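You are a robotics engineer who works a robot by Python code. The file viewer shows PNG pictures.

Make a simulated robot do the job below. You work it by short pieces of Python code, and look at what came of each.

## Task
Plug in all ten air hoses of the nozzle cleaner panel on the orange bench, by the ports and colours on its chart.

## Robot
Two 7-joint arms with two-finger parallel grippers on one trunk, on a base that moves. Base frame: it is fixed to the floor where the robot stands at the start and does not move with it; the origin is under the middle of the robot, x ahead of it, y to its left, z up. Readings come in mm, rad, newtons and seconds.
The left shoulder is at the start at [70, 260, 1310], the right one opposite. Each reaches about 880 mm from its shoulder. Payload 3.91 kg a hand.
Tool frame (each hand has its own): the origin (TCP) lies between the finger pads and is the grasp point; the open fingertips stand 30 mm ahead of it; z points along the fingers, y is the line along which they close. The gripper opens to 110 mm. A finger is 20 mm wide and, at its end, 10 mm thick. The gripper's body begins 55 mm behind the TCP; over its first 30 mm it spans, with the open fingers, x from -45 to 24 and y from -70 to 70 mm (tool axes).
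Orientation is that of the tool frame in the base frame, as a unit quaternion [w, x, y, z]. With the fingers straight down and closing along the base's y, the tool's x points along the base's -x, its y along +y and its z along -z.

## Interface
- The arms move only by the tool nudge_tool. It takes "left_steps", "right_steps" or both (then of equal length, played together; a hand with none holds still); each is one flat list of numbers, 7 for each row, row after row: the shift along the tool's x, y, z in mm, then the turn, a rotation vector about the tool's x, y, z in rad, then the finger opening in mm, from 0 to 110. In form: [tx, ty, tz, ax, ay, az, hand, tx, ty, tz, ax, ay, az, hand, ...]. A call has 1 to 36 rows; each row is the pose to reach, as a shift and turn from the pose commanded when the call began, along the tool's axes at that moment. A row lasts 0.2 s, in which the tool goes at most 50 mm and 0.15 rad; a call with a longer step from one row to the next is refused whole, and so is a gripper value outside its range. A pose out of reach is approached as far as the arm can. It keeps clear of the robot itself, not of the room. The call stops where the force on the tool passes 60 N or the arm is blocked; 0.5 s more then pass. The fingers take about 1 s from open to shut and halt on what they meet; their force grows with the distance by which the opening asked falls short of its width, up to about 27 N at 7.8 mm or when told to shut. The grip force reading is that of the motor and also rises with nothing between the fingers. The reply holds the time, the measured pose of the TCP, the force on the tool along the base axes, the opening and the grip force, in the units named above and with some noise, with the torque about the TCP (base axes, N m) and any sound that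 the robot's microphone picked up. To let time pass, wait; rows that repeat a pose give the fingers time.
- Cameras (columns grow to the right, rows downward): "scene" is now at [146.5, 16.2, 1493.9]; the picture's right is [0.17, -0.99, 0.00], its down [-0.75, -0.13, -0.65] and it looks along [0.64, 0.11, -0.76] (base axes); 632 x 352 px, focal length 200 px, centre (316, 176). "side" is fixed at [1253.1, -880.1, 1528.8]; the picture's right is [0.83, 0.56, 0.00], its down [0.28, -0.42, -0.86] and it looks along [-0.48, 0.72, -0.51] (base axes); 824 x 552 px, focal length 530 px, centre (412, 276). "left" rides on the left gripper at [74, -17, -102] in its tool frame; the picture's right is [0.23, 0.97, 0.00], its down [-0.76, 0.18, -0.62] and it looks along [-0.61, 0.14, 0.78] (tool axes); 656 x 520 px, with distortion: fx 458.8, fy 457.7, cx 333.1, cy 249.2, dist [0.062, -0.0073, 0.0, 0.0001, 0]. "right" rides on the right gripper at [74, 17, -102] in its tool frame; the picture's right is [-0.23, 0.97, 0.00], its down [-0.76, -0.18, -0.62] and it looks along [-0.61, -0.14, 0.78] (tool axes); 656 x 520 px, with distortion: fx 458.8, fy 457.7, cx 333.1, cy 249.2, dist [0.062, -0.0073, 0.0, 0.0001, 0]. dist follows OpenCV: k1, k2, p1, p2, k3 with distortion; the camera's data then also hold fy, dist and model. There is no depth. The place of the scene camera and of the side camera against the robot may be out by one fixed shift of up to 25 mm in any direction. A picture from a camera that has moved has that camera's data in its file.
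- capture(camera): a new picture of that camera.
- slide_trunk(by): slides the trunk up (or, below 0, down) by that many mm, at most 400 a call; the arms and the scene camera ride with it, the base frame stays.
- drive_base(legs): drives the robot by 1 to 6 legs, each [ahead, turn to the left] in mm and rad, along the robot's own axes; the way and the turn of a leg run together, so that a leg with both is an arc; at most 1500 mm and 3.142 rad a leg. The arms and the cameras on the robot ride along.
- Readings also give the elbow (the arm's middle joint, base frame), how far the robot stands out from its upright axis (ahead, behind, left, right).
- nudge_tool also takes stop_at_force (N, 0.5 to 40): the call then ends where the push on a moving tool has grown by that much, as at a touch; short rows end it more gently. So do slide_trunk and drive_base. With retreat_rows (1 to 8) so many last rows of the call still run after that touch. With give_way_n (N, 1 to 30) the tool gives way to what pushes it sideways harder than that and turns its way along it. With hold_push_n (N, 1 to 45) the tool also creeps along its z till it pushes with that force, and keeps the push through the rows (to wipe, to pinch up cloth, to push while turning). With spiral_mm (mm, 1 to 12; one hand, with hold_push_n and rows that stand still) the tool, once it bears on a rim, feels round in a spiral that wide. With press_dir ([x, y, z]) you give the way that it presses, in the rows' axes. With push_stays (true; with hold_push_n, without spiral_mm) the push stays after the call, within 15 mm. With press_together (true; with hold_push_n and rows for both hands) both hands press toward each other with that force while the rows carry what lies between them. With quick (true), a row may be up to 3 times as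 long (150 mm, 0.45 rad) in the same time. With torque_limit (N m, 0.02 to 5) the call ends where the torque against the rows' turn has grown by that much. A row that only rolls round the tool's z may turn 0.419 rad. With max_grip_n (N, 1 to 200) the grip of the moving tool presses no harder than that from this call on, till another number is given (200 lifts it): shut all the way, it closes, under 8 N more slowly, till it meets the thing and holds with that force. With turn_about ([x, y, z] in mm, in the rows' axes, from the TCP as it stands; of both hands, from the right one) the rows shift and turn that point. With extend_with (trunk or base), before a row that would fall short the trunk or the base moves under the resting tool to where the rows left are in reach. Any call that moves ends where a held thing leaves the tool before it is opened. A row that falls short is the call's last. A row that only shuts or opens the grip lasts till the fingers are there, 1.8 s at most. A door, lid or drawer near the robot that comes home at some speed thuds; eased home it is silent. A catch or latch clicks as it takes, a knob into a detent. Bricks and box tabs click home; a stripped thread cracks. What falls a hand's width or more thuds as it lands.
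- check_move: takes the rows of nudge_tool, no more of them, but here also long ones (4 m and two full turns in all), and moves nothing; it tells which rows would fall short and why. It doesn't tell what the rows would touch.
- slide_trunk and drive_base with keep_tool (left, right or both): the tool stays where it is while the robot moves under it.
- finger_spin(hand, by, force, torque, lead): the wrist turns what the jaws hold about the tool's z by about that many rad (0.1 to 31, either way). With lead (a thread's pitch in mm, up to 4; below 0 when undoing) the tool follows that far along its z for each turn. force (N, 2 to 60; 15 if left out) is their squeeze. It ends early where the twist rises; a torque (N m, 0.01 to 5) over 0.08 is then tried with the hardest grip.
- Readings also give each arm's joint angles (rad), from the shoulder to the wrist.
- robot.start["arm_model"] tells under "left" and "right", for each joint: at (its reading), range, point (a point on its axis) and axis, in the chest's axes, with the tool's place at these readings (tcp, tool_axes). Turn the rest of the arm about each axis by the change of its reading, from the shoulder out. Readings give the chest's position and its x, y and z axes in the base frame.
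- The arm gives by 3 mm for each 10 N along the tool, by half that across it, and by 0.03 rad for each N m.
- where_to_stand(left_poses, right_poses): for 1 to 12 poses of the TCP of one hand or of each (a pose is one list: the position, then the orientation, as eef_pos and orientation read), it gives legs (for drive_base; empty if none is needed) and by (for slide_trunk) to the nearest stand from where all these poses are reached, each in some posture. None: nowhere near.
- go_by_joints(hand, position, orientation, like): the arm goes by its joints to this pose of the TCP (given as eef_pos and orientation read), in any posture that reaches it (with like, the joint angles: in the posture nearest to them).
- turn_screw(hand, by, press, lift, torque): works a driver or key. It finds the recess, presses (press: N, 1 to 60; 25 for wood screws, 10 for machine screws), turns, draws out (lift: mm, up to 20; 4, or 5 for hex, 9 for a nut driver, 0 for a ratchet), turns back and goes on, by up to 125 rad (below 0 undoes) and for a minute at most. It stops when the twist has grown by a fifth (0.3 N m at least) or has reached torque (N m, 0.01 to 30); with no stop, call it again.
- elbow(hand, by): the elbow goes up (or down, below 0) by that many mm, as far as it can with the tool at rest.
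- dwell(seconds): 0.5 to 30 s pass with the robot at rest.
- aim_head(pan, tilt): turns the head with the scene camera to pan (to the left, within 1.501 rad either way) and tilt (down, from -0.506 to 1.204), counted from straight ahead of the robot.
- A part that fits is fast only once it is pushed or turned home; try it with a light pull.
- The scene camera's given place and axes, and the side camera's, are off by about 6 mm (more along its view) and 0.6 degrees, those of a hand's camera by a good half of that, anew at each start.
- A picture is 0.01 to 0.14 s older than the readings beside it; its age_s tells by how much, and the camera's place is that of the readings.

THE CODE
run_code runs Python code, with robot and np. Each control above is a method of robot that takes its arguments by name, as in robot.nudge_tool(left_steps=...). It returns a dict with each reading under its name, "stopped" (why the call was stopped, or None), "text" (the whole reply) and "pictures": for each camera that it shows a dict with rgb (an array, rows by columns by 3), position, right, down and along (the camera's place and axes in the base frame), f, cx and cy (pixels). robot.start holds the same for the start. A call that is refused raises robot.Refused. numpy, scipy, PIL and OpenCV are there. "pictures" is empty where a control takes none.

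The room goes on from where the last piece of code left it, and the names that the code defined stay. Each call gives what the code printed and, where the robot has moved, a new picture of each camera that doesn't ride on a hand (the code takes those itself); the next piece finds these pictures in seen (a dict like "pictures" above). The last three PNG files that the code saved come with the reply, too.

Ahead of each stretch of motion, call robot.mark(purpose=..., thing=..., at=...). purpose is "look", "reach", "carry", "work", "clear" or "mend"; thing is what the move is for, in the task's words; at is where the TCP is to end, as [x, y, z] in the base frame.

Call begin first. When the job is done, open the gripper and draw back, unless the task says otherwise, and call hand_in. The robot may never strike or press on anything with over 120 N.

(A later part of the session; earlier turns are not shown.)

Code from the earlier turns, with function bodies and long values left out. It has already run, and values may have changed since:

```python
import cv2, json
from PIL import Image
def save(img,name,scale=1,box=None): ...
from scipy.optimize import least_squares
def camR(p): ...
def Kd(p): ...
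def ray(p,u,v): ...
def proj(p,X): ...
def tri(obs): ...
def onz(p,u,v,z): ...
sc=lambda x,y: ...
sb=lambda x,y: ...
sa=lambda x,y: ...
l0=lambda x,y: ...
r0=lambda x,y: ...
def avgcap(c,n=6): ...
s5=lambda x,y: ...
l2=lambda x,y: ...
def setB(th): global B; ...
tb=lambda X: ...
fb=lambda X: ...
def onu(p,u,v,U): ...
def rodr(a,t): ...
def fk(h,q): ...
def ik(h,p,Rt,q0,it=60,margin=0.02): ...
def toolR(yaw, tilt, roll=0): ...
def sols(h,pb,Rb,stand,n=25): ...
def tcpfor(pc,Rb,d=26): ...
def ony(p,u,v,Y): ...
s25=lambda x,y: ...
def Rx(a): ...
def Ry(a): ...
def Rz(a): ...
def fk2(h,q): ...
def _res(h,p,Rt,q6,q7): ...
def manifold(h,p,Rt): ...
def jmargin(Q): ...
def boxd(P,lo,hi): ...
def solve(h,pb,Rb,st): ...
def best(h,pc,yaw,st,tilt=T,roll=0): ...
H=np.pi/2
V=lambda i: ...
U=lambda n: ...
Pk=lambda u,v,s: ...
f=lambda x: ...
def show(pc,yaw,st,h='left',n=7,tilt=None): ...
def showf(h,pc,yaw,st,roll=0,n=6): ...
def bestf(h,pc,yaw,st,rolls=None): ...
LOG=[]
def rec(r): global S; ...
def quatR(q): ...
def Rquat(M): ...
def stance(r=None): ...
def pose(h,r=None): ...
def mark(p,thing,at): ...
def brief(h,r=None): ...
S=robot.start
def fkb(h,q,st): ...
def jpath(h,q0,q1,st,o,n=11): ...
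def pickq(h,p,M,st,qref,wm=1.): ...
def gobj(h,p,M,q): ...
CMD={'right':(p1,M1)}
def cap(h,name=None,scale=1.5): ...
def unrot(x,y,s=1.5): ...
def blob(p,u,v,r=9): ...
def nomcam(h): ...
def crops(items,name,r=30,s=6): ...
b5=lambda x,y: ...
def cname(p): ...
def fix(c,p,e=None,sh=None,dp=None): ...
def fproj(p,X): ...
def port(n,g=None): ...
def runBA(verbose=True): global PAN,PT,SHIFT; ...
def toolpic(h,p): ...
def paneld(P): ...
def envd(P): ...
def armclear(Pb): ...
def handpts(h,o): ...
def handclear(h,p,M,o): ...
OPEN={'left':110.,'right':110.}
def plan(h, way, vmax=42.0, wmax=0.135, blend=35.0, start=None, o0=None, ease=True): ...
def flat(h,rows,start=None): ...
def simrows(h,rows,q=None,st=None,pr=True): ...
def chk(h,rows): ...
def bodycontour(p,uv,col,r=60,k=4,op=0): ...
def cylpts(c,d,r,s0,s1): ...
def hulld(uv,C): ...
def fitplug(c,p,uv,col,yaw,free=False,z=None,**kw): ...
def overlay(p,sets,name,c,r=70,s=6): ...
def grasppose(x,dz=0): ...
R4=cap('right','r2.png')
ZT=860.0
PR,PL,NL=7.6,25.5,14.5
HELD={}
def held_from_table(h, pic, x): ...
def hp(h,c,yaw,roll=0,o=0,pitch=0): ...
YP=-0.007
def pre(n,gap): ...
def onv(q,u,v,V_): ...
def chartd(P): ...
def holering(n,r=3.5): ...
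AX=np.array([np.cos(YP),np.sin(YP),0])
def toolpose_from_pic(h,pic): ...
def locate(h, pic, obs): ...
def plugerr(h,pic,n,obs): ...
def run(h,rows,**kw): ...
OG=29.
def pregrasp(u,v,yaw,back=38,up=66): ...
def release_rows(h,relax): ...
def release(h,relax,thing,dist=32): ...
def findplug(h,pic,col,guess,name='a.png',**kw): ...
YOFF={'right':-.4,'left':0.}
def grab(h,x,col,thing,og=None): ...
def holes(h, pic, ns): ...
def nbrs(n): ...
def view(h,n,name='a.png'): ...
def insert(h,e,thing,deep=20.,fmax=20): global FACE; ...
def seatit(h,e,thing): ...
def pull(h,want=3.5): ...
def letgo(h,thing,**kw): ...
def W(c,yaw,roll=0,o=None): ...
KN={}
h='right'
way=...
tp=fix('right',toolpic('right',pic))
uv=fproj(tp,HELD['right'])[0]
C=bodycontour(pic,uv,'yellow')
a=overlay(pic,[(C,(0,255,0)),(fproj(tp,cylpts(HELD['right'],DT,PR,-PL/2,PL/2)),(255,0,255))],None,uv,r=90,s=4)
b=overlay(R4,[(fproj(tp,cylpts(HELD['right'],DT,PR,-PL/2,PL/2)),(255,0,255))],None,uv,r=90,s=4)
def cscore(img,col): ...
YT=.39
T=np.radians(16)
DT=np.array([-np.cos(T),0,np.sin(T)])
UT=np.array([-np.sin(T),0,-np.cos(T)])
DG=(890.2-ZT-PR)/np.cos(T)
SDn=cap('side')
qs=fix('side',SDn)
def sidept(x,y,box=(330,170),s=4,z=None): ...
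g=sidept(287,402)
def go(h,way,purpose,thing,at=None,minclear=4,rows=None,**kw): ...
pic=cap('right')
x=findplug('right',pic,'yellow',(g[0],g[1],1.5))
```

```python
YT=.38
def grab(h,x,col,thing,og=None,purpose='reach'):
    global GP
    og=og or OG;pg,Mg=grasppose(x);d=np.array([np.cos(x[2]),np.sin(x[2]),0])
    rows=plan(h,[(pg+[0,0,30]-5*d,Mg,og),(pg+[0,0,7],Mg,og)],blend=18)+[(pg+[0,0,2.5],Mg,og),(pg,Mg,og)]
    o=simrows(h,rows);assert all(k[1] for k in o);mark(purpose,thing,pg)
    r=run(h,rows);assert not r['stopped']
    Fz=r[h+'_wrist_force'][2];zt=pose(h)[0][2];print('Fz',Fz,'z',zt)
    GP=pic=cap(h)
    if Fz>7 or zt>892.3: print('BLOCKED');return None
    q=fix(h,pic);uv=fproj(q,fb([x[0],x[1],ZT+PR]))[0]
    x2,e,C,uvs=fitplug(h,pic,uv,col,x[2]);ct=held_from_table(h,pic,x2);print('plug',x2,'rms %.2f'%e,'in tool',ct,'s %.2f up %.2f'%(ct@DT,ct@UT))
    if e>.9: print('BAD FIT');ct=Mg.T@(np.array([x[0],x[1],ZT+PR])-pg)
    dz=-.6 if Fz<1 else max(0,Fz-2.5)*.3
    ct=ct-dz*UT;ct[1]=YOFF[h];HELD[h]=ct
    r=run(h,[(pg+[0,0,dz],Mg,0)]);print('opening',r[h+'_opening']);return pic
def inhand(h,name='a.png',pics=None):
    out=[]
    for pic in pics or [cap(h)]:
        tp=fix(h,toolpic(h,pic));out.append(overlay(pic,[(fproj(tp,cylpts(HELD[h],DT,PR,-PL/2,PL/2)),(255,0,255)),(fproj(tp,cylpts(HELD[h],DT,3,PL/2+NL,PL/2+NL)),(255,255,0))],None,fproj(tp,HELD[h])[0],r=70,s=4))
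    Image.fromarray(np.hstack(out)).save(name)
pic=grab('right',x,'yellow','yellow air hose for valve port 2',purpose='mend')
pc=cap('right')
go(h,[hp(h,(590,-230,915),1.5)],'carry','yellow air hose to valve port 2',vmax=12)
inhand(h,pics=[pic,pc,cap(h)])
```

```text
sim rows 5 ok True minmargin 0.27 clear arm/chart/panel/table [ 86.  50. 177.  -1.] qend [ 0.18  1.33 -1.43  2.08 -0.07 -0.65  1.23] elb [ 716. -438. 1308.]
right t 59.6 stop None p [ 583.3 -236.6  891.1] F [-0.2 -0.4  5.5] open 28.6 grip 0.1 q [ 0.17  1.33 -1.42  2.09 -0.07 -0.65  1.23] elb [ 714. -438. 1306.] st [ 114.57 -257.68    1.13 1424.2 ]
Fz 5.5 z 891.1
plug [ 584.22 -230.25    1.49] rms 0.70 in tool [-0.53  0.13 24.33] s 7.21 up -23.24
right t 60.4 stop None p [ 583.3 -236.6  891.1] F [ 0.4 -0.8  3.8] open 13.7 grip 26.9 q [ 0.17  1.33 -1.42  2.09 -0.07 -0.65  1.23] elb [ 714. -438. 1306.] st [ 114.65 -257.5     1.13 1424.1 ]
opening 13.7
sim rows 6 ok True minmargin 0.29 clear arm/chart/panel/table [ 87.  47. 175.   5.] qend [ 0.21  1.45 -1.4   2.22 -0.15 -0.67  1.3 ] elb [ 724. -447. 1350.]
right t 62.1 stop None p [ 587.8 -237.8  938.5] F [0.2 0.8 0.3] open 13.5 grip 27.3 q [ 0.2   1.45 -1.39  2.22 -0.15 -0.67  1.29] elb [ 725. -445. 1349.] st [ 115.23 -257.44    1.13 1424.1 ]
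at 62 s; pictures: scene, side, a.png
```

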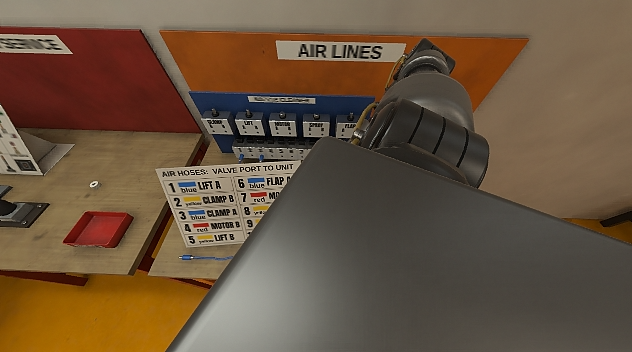

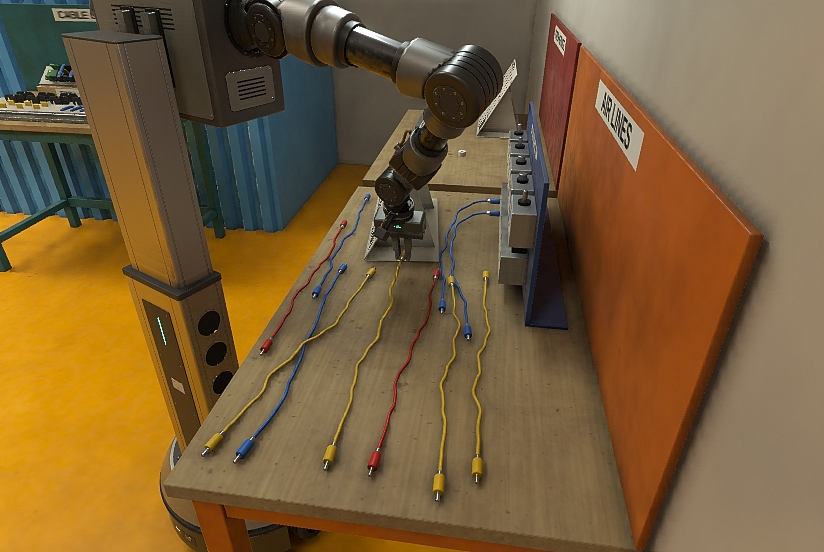

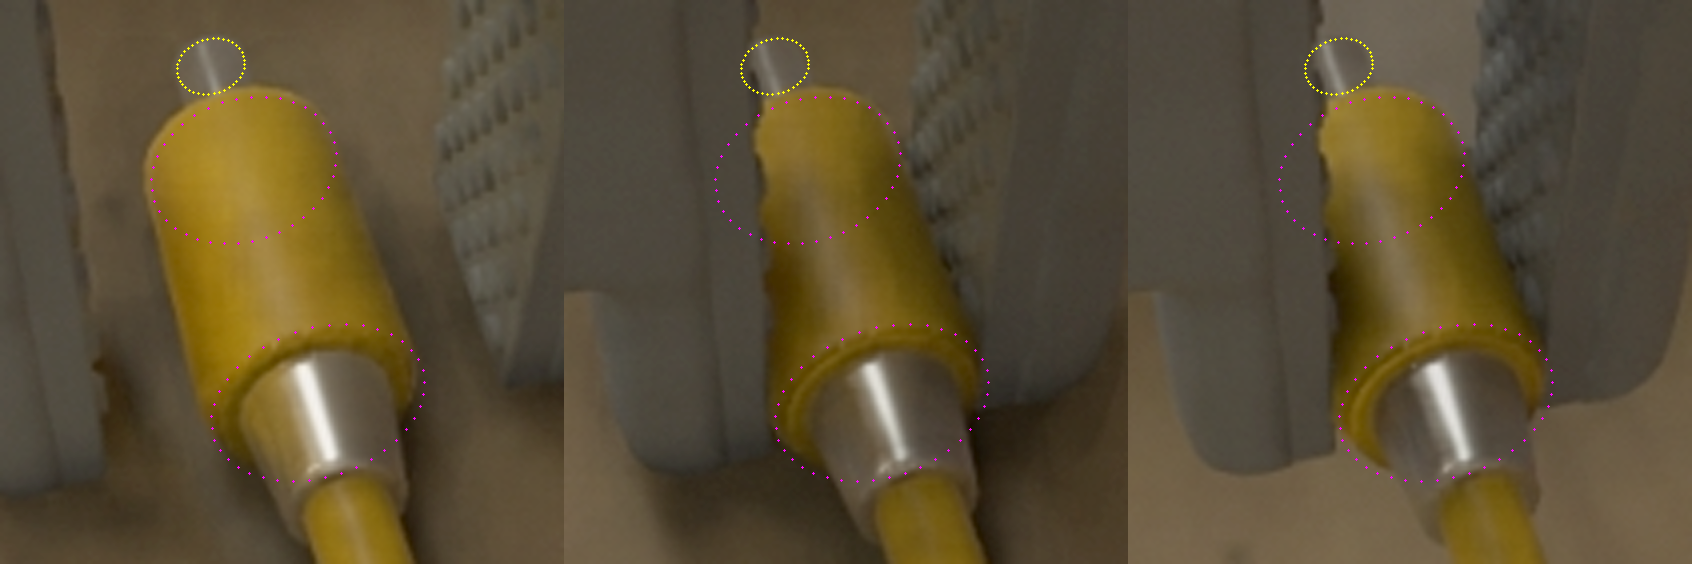

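```python
HELD[h]=HELD[h]+.9*UT
way=[hp(h,(640,-232,955),1.45),hp(h,(720,-220,982),1.35),hp(h,(750,-80,985),1.25,.03),hp(h,(755,70,972),.75,.15),hp(h,(766,86,945),.25,.27),hp(h,pre(2,11)+[0,2,0],YP,.32)]
go('right',way,'carry','yellow air hose to valve port 2',vmax=25)
e=view('right',2)
save(cap('side')['rgb'],'b.png',4,(330,170,530,400))
```

```text
sim rows 25 ok True minmargin 0.26 clear arm/chart/panel/table [46. 46. 23. 51.] qend [ 0.7   0.82 -0.88  1.33 -0.93 -0.71  2.74] elb [ 698. -244. 1226.]
right t 67.6 stop None p [769.9  76.3 943.5] F [0.6 0.1 0.1] open 13.6 grip 27.2 q [ 0.71  0.83 -0.9   1.34 -0.93 -0.7   2.75] elb [ 695. -245. 1230.] st [ 115.01 -257.44    1.13 1423.8 ]
holes {}
shift [0. 0. 0.] res 0 tip->hole [12.66 -1.89  1.89] axis [1.0, -0.004, 0.0]
at 68 s; pictures: scene, side, a.png, b.png
```

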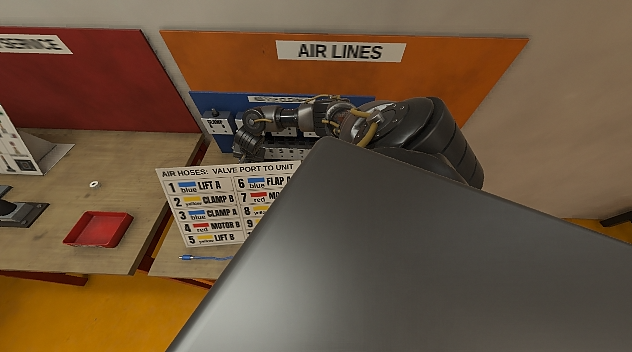

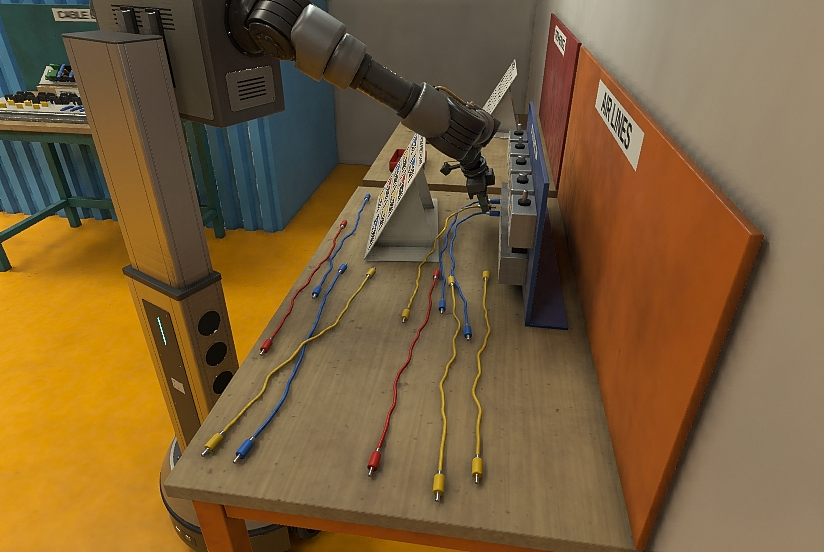

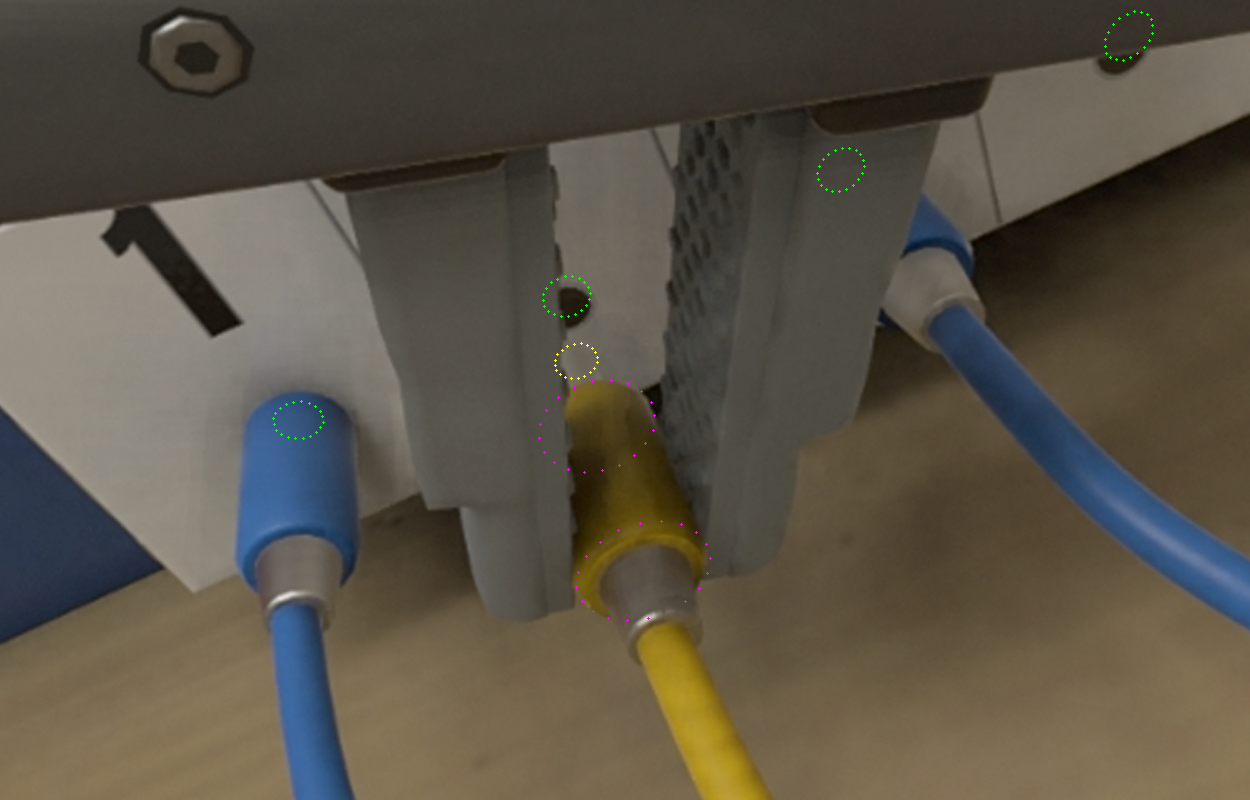

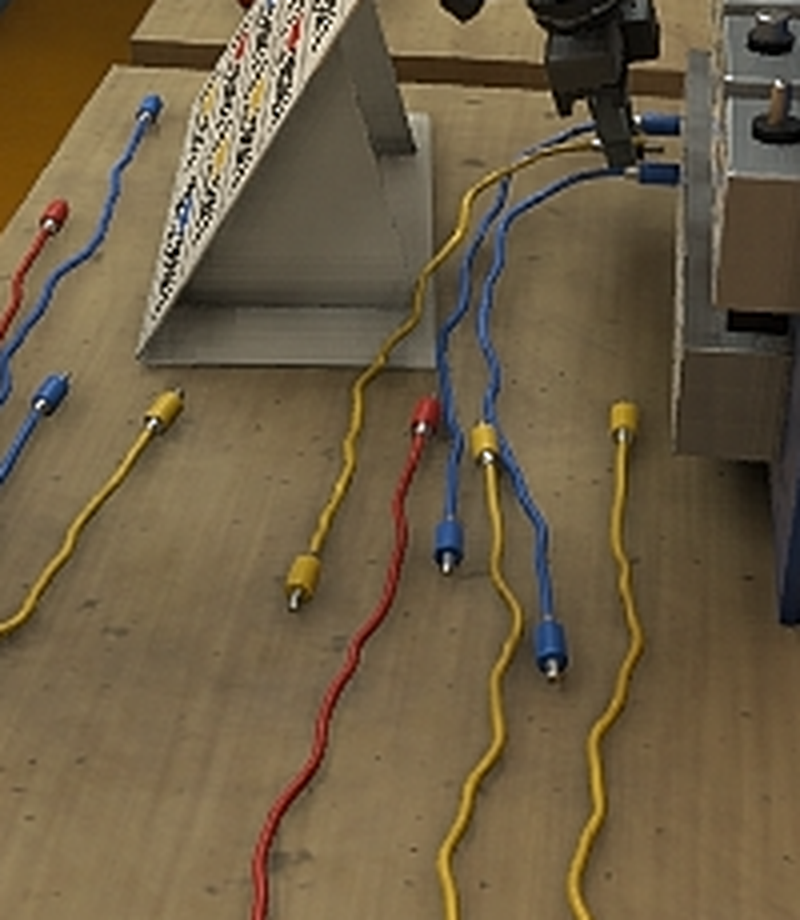

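```python
from scipy.ndimage import map_coordinates
HR=3.65
def holeedges(pic,q,n,d0=np.zeros(3)):
    g=cv2.GaussianBlur(pic['rgb'].astype(np.float32).mean(2),(0,0),.6);uv=fproj(q,fb(port(n)+d0))[0]
    if not(16<uv[0]<640 and 16<uv[1]<504):return np.zeros((0,2))
    ring=fproj(q,fb(holering(n,HR)+d0))-uv;S_=lambda P:map_coordinates(g,[P[...,1],P[...,0]],order=1)
    bb=(-1e9,None)
    for dx in range(-7,8):
        for dy in range(-7,8):
            c=uv+[dx,dy];i=S_(c+ring*.75);o=S_(c+ring*1.3);s=np.clip((o-i)/(o+i+10),0,1);s=(s**2).sum()
            if s>bb[0]:bb=(s,c)
    c=bb[1];t=np.linspace(.45,1.7,40);V_=S_(c+ring[:,None]*t[None,:,None]);ins=V_[:,:5].mean(1);out=V_[:,-8:].mean(1);face=np.percentile(out,85);pts_=[]
    rgb=pic['rgb'].astype(float)
    for k in range(40):
        if out[k]<.86*face or ins[k]>.5*out[k] or V_[k,-12:].min()<.75*out[k]:continue
        ci=rgb[int(round(c[1]+ring[k,1]*.5)),int(round(c[0]+ring[k,0]*.5))]
        if ci.max()>1.9*ci.min()+12: continue
        th_=(ins[k]+out[k])/2;j=np.argmax(V_[k]>th_)
        if j>0: pts_.append(c+ring[k]*np.interp(th_,V_[k,j-1:j+1],t[j-1:j+1]))
    return np.array(pts_) if len(pts_)>=8 else np.zeros((0,2))
def smoothpic(h,pic,w=.5):
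    pos,Rc=nomcam(h);p,M=CMD[h];q=dict(pic);q.pop('_R',None)
    print('reading-cmd',(toolpose_from_pic(h,pic)[0]-p).round(2))
    q['position']=(1-w)*pic['position']+w*fb(p+M@pos);Rn=(1-w*.5)*camR(pic)+w*.5*Rc@(B.T@M).T;q.update(right=Rn[0],down=Rn[1],along=Rn[2]);return q
def view(h,n,name='a.png',pic=None):
    global VP_
    raw=pic or cap(h);VP_=raw;pic=smoothpic(h,raw);q=fix(h,pic);tp=fix(h,toolpic(h,pic))
    E={k:holeedges(pic,q,k) for k in nbrs(n) if k not in DONE};E={k:v for k,v in E.items() if len(v)};print('edges',{k:len(v) for k,v in E.items()})
    rays={k:np.array([tb(ray(q,*u)[1]) for u in v]) for k,v in E.items()};o=tb(q['position'])
    def res(x):
        out=[]
        for k,r in rays.items():
            c=port(k)+x[:3];X=o+r*(((c-o)@AX)/(r@AX))[:,None];out.append((np.linalg.norm(X-c,axis=1)-HR-x[3])/(.45 if k==n else .7))
        return np.concatenate(out+[x/[.7,.8,.7,.15]])
    s=least_squares(res,np.zeros(4),loss='soft_l1');d=s.x[:3]
    p,M=toolpose_from_pic(h,pic);e=port(n)+d-(p+M@(HELD[h]+(PL/2+NL)*DT));print('shift',s.x,'tip->hole',e,'axis',(M@DT).round(3).tolist())
    sets=[(fproj(tp,cylpts(HELD[h],DT,PR,-PL/2,PL/2)),(255,0,255)),(fproj(tp,cylpts(HELD[h],DT,3,PL/2+NL,PL/2+NL)),(255,255,0))]+[(fproj(q,fb(holering(k,HR)+d)),(0,255,0)) for k in nbrs(n)]+[(v,(255,0,0)) for v in E.values()]
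    w=cv2.resize(np.clip((pic['rgb']/255.)**.75*255,0,255).astype(np.uint8),None,fx=2.5,fy=2.5,interpolation=cv2.INTER_CUBIC)
    for P_,colr in sets:
        for u,v in P_[::2]: cv2.circle(w,(int((u+.5)*2.5),int((v+.5)*2.5)),1,colr,-1)
    Image.fromarray(w[150:950,200:1450][::-1,::-1]).save(name)
    VIEWS.append((h,raw,{k:fproj(q,fb(port(k)+d))[0] for k,v in E.items() if len(v)>=14}))
    return e
DONE={1,3};VIEWS=[]
e=view('right',2)
```

```text
reading-cmd [-1.48 -0.1  -1.8 ]
edges {2: 21, 4: 19}
shift [ 0.64  1.04 -0.8   0.15] tip->hole [12.4  -1.12  0.11] axis [1.0, -0.004, 0.0]
at 68 s; pictures: a.png
```

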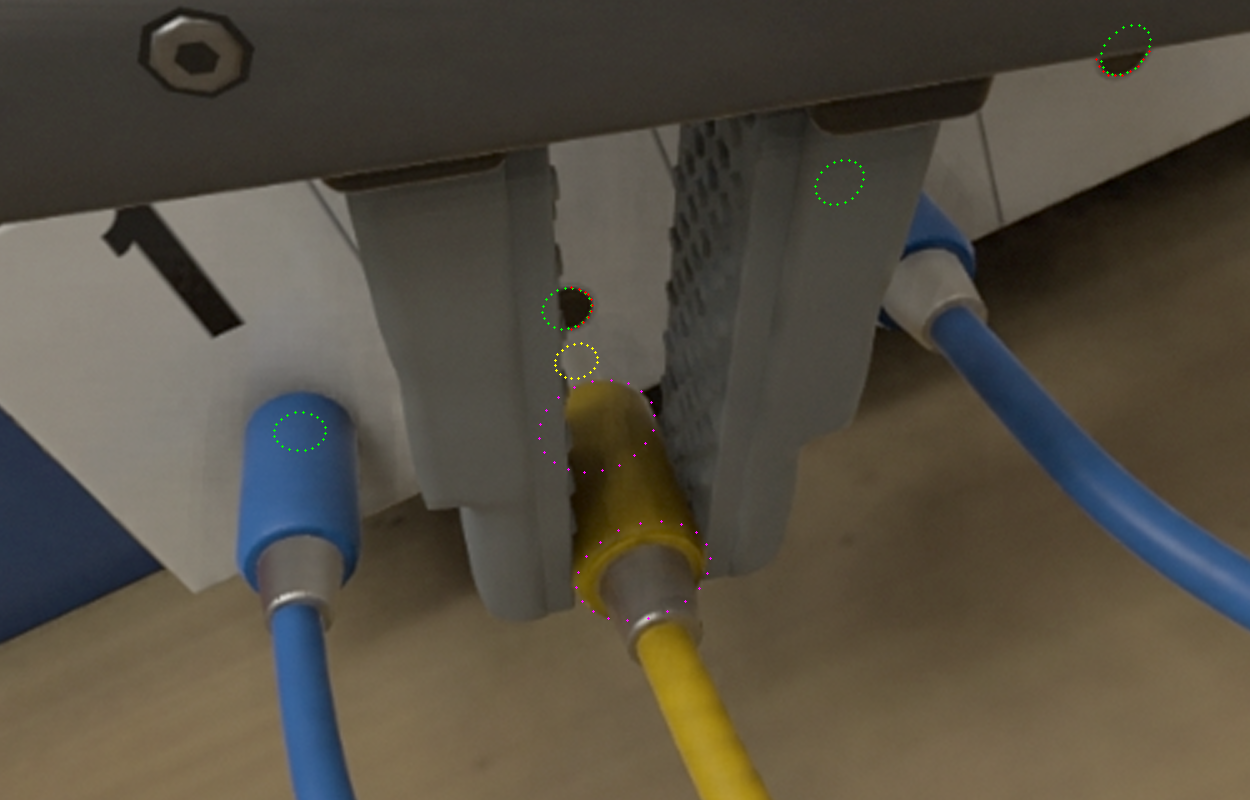

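```python
ok=seatit('right',e,'plug yellow air hose into valve port 2')
pic=cap('right','r.png')
```

```text
right t 70.8 stop None p [795.   74.5 946.5] F [-13.2  -5.6   1.1] open 13.5 grip 26.8 q [ 0.75  0.83 -0.93  1.24 -0.91 -0.61  2.68] elb [ 704. -241. 1236.] st [ 112.   -258.67    1.13 1424.2 ]
{'heard': 'snap'}
depth [11.17 -1.9   1.95] heard snap
right t 71.7 stop None p [794.6  74.6 946. ] F [ 4.6 -2.2  2.2] open 13.5 grip 26.9 q [ 0.74  0.84 -0.93  1.26 -0.9  -0.64  2.7 ] elb [ 702. -243. 1237.] st [ 115.43 -257.97    1.13 1424.7 ]
pull 4.6 N, moved -0.4 mm
HOLDS
at 72 s; pictures: scene, side, r.png
```

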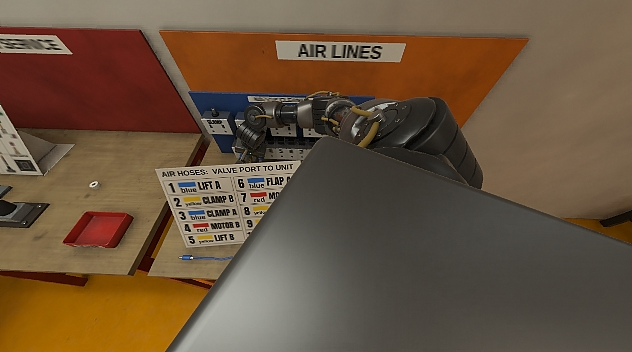

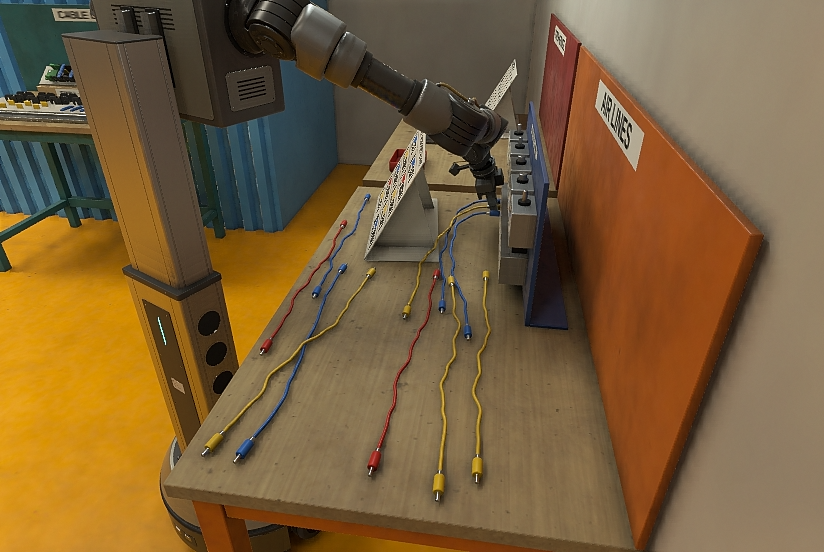

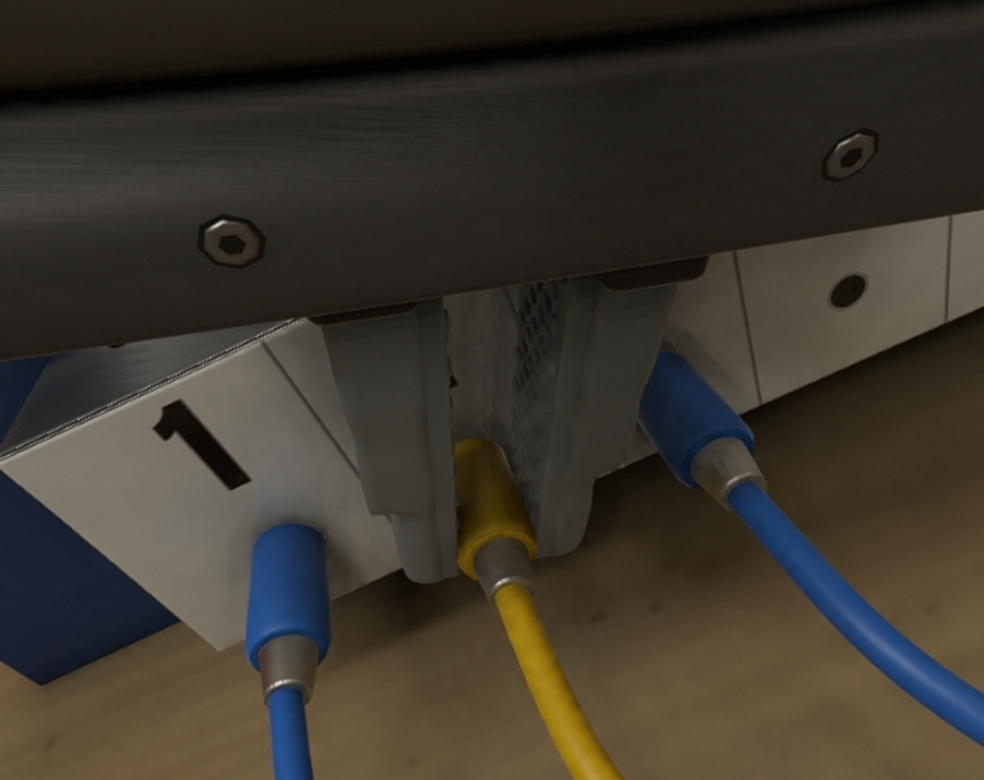

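```python
DONE.add(2)
letgo('right','yellow air hose in valve port 2')
way=[W((758,30,975),.7,.15),W((745,-120,985),1.3,.03),W((690,-290,1000),1.45)]
go('right',way,'clear','yellow air hose in valve port 2')
SDn=cap('side');qs=fix('side',SDn);save(SDn['rgb'],'b.png',4,(330,170,530,400))
for hd in (-.6,-.45,-.3,-.15):
    s_=(115,-257,hd,1424)
    print(hd,[f(bestf('left',*a,s_,(ro,))[0]) for a,ro in [(Pk(620,-372,-1),0),(Pk(690,-355,-1),0),(Pk(752,-440,-1),0)]+[(((811,v_,1046),0),ro) for v_ in (203,156,78) for ro in (0,-.25)]])
```

```text
right t 73.4 stop None p [783.3  66.2 971.6] F [-0.6  0.2 -0.3] open 26.8 grip 0.1 q [ 0.74  0.88 -0.88  1.39 -1.02 -0.68  2.8 ] elb [ 707. -254. 1249.] st [ 115.37 -257.39    1.13 1424.6 ]
sim rows 16 ok True minmargin 0.24 clear arm/chart/panel/table [54. 40. 10. 79.] qend [ 0.23  1.82 -1.41  2.19 -0.12 -0.27  1.34] elb [ 713. -476. 1489.]
right t 77.1 stop None p [ 689.  -297.4 1024.9] F [-0.4 -0.1  0.5] open 28.7 grip 0.0 q [ 0.28  1.82 -1.44  2.19 -0.14 -0.28  1.33] elb [ 711. -481. 1491.] st [ 114.27 -256.21    1.13 1426.8 ]
-0.6 ['5', '6', '2', '.', '.', '2', '.', '4', '4']
-0.45 ['5', '5', '2', '5', '5', '5', '5', '4', '5']
-0.3 ['5', '5', '.', '5', '6', '5', '6', '4', '6']
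-0.15 ['4', '3', '.', '5', '6', '5', '6', '5', '6']
at 77 s; pictures: scene, side, b.png
```

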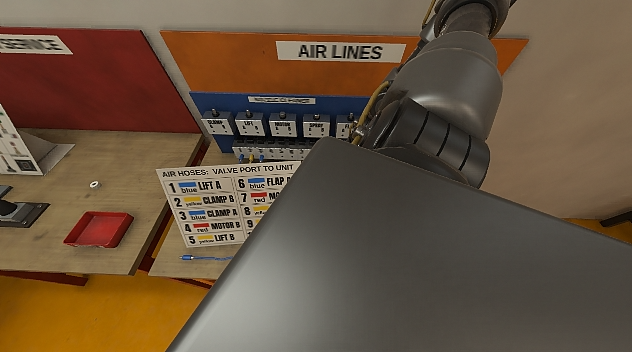

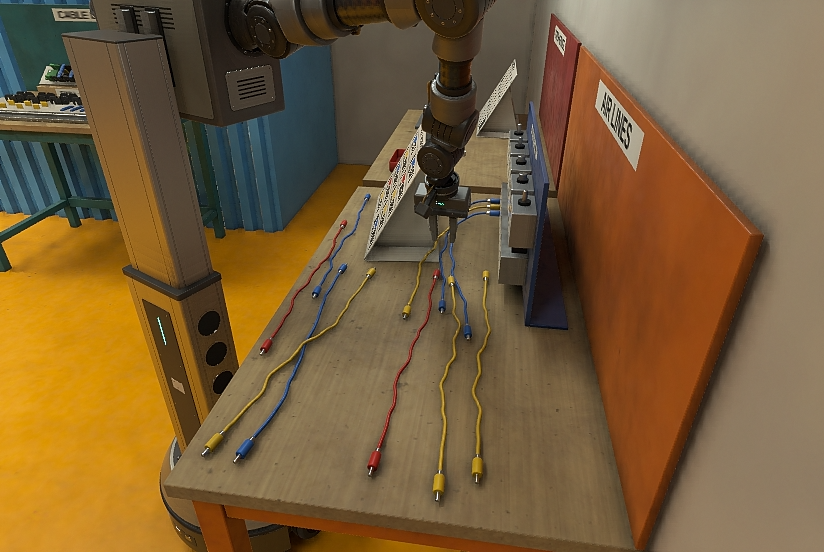

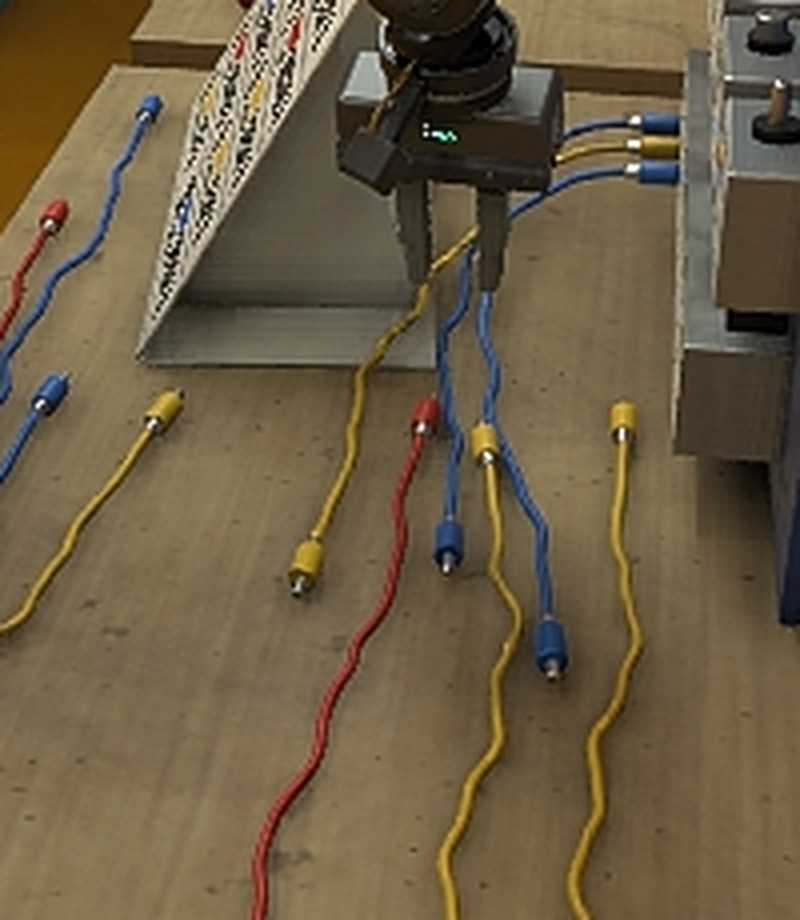

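```python
s_=(151,-275,-.45,1424)
print([f(bestf('left',*a,s_,(ro,))[0]) for a,ro in [(Pk(620,-372,-1),0),(Pk(690,-355,-1),0),(Pk(752,-440,-1),0)]+[(((811,v_,1046),0),ro) for v_ in (203,156,78) for ro in (0,-.25)]])
g=sidept(307,560);g2=sidept(298,592);print(g,g2,sidept(448,540),sidept(550,637))
mark('reach','free end of the yellow air hose from port 2',(g[0],g[1],891))
rec(robot.drive_base(legs=[[0,-1.58],[40,0]]));print(S['stopped'],stance())
rec(robot.aim_head(pan=0.4,tilt=0.95))
for k in CMD:CMD[k]=pose(k)
brief('left');brief('right')
L1=cap('left','l.png')
```

```text
['5', '6', '2', '4', '7', '5', '5', '4', '6']
[ 622.05 -388.    867.6 ] [ 621.94 -418.5   867.6 ] [ 696.29 -357.21  867.6 ] [ 757.25 -439.09  867.6 ]
None (np.float64(155.01564074512223), np.float64(-278.3453271107299), np.float64(-0.45036807360778613), np.float64(1424.8))
left t 84.5 stop None p [ 782.8 -312.5 1451.7] F [ 0.1 -0.4  0. ] open 109.8 grip 0.1 q [ 2.38  0.21 -2.32  1.19 -1.46  0.91  2.29] elb [ 596. -141. 1682.] st [ 150.11 -275.14   -0.45 1425.7 ]
right t 84.5 stop None p [ 107.  -847.7 1025.8] F [-0.2 -0.   0.1] open 28.7 grip 0.1 q [ 0.28  1.82 -1.44  2.19 -0.14 -0.28  1.34] elb [ -74. -870. 1489.] st [ 150.11 -275.14   -0.45 1425.7 ]
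at 84 s; pictures: scene, side, l.png
```

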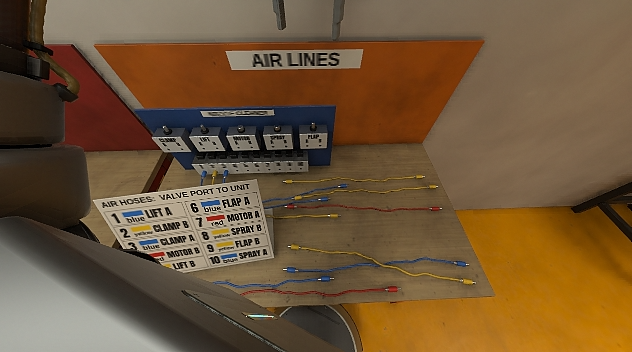

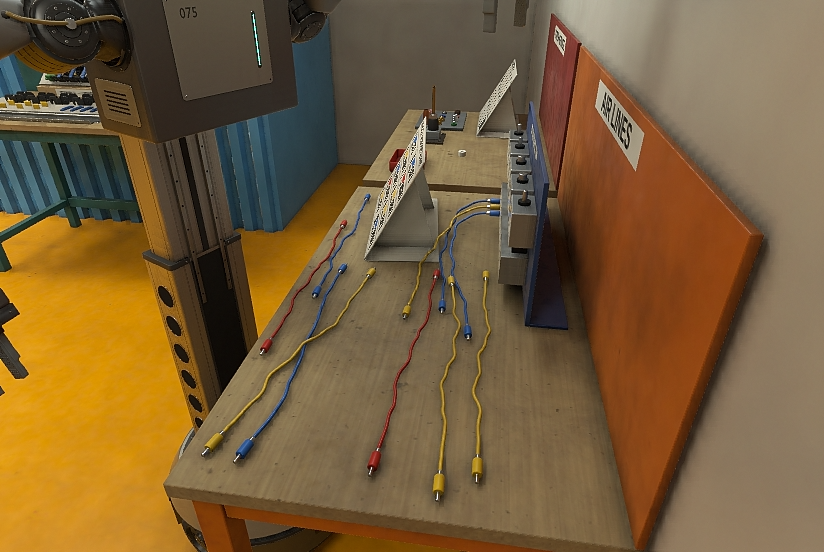

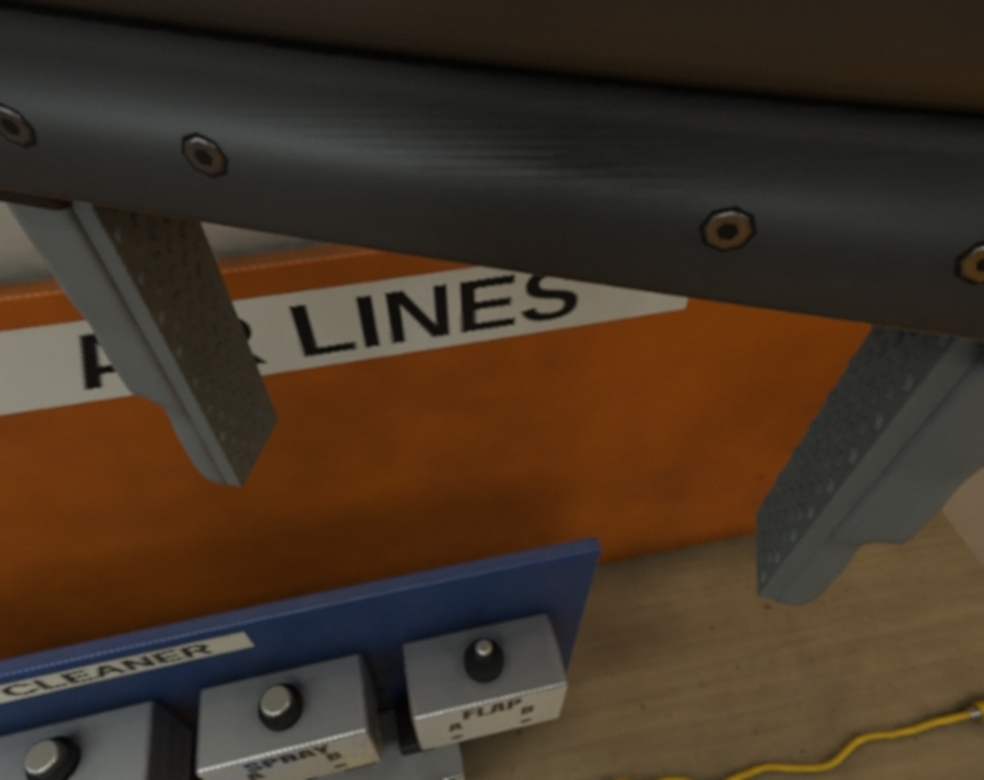

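```python
h='left'
way=[pregrasp(623,-394,-H)]
rows=plan(h,way);o=simrows(h,rows,pr=2);chk(h,rows)
```

```text
[ 777. -314. 1432.] [ 2.35  0.27 -2.24  1.29 -1.41  0.82  2.35] True [230. 329. 178. 542.]
[ 764. -317. 1394.] [ 2.3   0.36 -2.15  1.47 -1.34  0.69  2.44] True [226. 304. 187. 502.]
[ 752. -319. 1355.] [ 2.25  0.41 -2.11  1.61 -1.26  0.58  2.49] True [207. 276. 160. 463.]
[ 739. -322. 1316.] [ 2.19  0.45 -2.09  1.72 -1.19  0.47  2.51] True [189. 247. 133. 424.]
[ 727. -325. 1278.] [ 2.13  0.47 -2.09  1.81 -1.12  0.37  2.5 ] True [179. 221. 115. 385.]
[ 714. -328. 1239.] [ 2.06  0.49 -2.1   1.88 -1.06  0.26  2.47] True [180. 201. 104. 346.]
[ 702. -331. 1200.] [ 1.99  0.49 -2.12  1.93 -1.    0.15  2.42] True [179. 180.  96. 307.]
[ 689. -333. 1161.] [ 1.91  0.48 -2.14  1.96 -0.94  0.05  2.35] True [167. 143.  96. 269.]
[ 677. -336. 1123.] [ 1.83  0.48 -2.16  1.97 -0.88 -0.05  2.26] True [155. 110. 106. 230.]
[ 664. -339. 1084.] [ 1.75  0.46 -2.19  1.96 -0.82 -0.14  2.16] True [143.  83. 111. 191.]
[ 652. -342. 1045.] [ 1.66  0.45 -2.21  1.94 -0.75 -0.21  2.04] True [131.  68. 118. 153.]
[ 639. -344. 1007.] [ 1.57  0.43 -2.24  1.9  -0.68 -0.28  1.9 ] True [113.  63. 131. 115.]
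[ 627. -347.  968.] [ 1.48  0.41 -2.27  1.84 -0.6  -0.32  1.76] True [100.  62. 144.  76.]
[ 623. -348.  956.] [ 1.46  0.4  -2.27  1.82 -0.57 -0.33  1.72] True [ 97.  62. 143.  65.]
sim rows 14 ok True minmargin 0.05 clear arm/chart/panel/table [97. 62. 96. 65.] qend [ 1.46  0.4  -2.27  1.82 -0.57 -0.33  1.72] elb [ 699. -111. 1365.]
every row is in reach
at 84 s; pictures: scene, side
```

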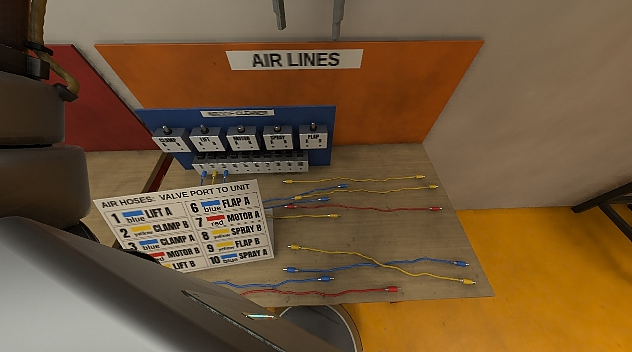

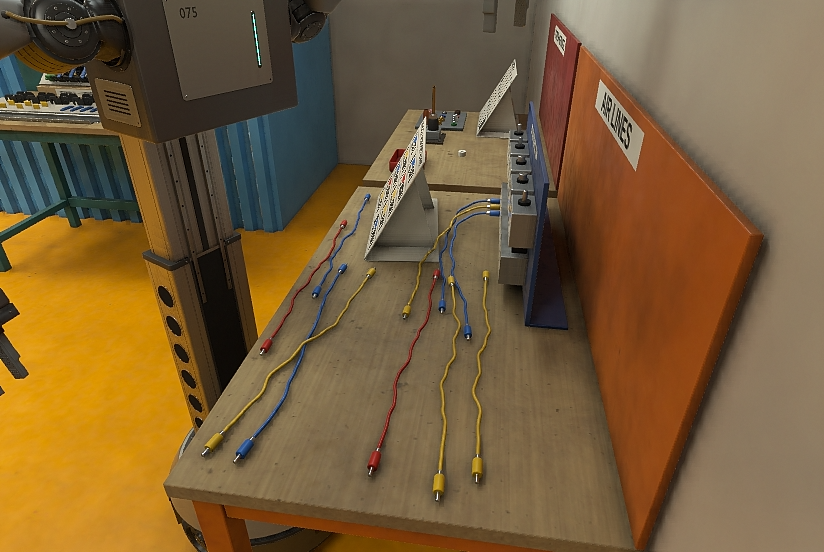

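```python
go(h,way,'reach','free end of the yellow air hose from port 2',at=grasppose((623,-394,-H))[0])
pic=cap(h);PG=pic;x=findplug(h,pic,'yellow',(623,-394,-H))
for YT in (.46,.42,.38,.35): print(YT,fitplug(h,pic,fproj(fix(h,pic),fb([x[0],x[1],ZT+PR]))[0],'yellow',-H,free=True)[:2])
YT=.38
```

```text
sim rows 14 ok True minmargin 0.05 clear arm/chart/panel/table [97. 62. 96. 65.] qend [ 1.46  0.4  -2.27  1.82 -0.57 -0.33  1.72] elb [ 699. -111. 1365.]
left t 88.0 stop None p [ 623.1 -348.7  955.9] F [-0.4 -0.3  0.4] open 28.7 grip 0.1 q [ 1.41  0.44 -2.17  1.82 -0.66 -0.35  1.69] elb [ 698.  -95. 1349.] st [ 150.07 -275.01   -0.45 1424.7 ]
plug [ 623.02 -394.26   -1.62] rms 0.41
0.46 (array([ 623.03, -394.61,   -1.62,    7.41,   24.14]), np.float64(0.3091884306699556))
0.42 (array([ 623.02, -394.49,   -1.63,    7.55,   24.28]), np.float64(0.32260133318858597))
0.38 (array([ 623.01, -394.32,   -1.63,    7.69,   24.6 ]), np.float64(0.3305815005262107))
0.35 (array([ 623.  , -394.26,   -1.63,    7.8 ,   24.69]), np.float64(0.33664407475910996))
at 88 s; pictures: scene, side, a.png
```

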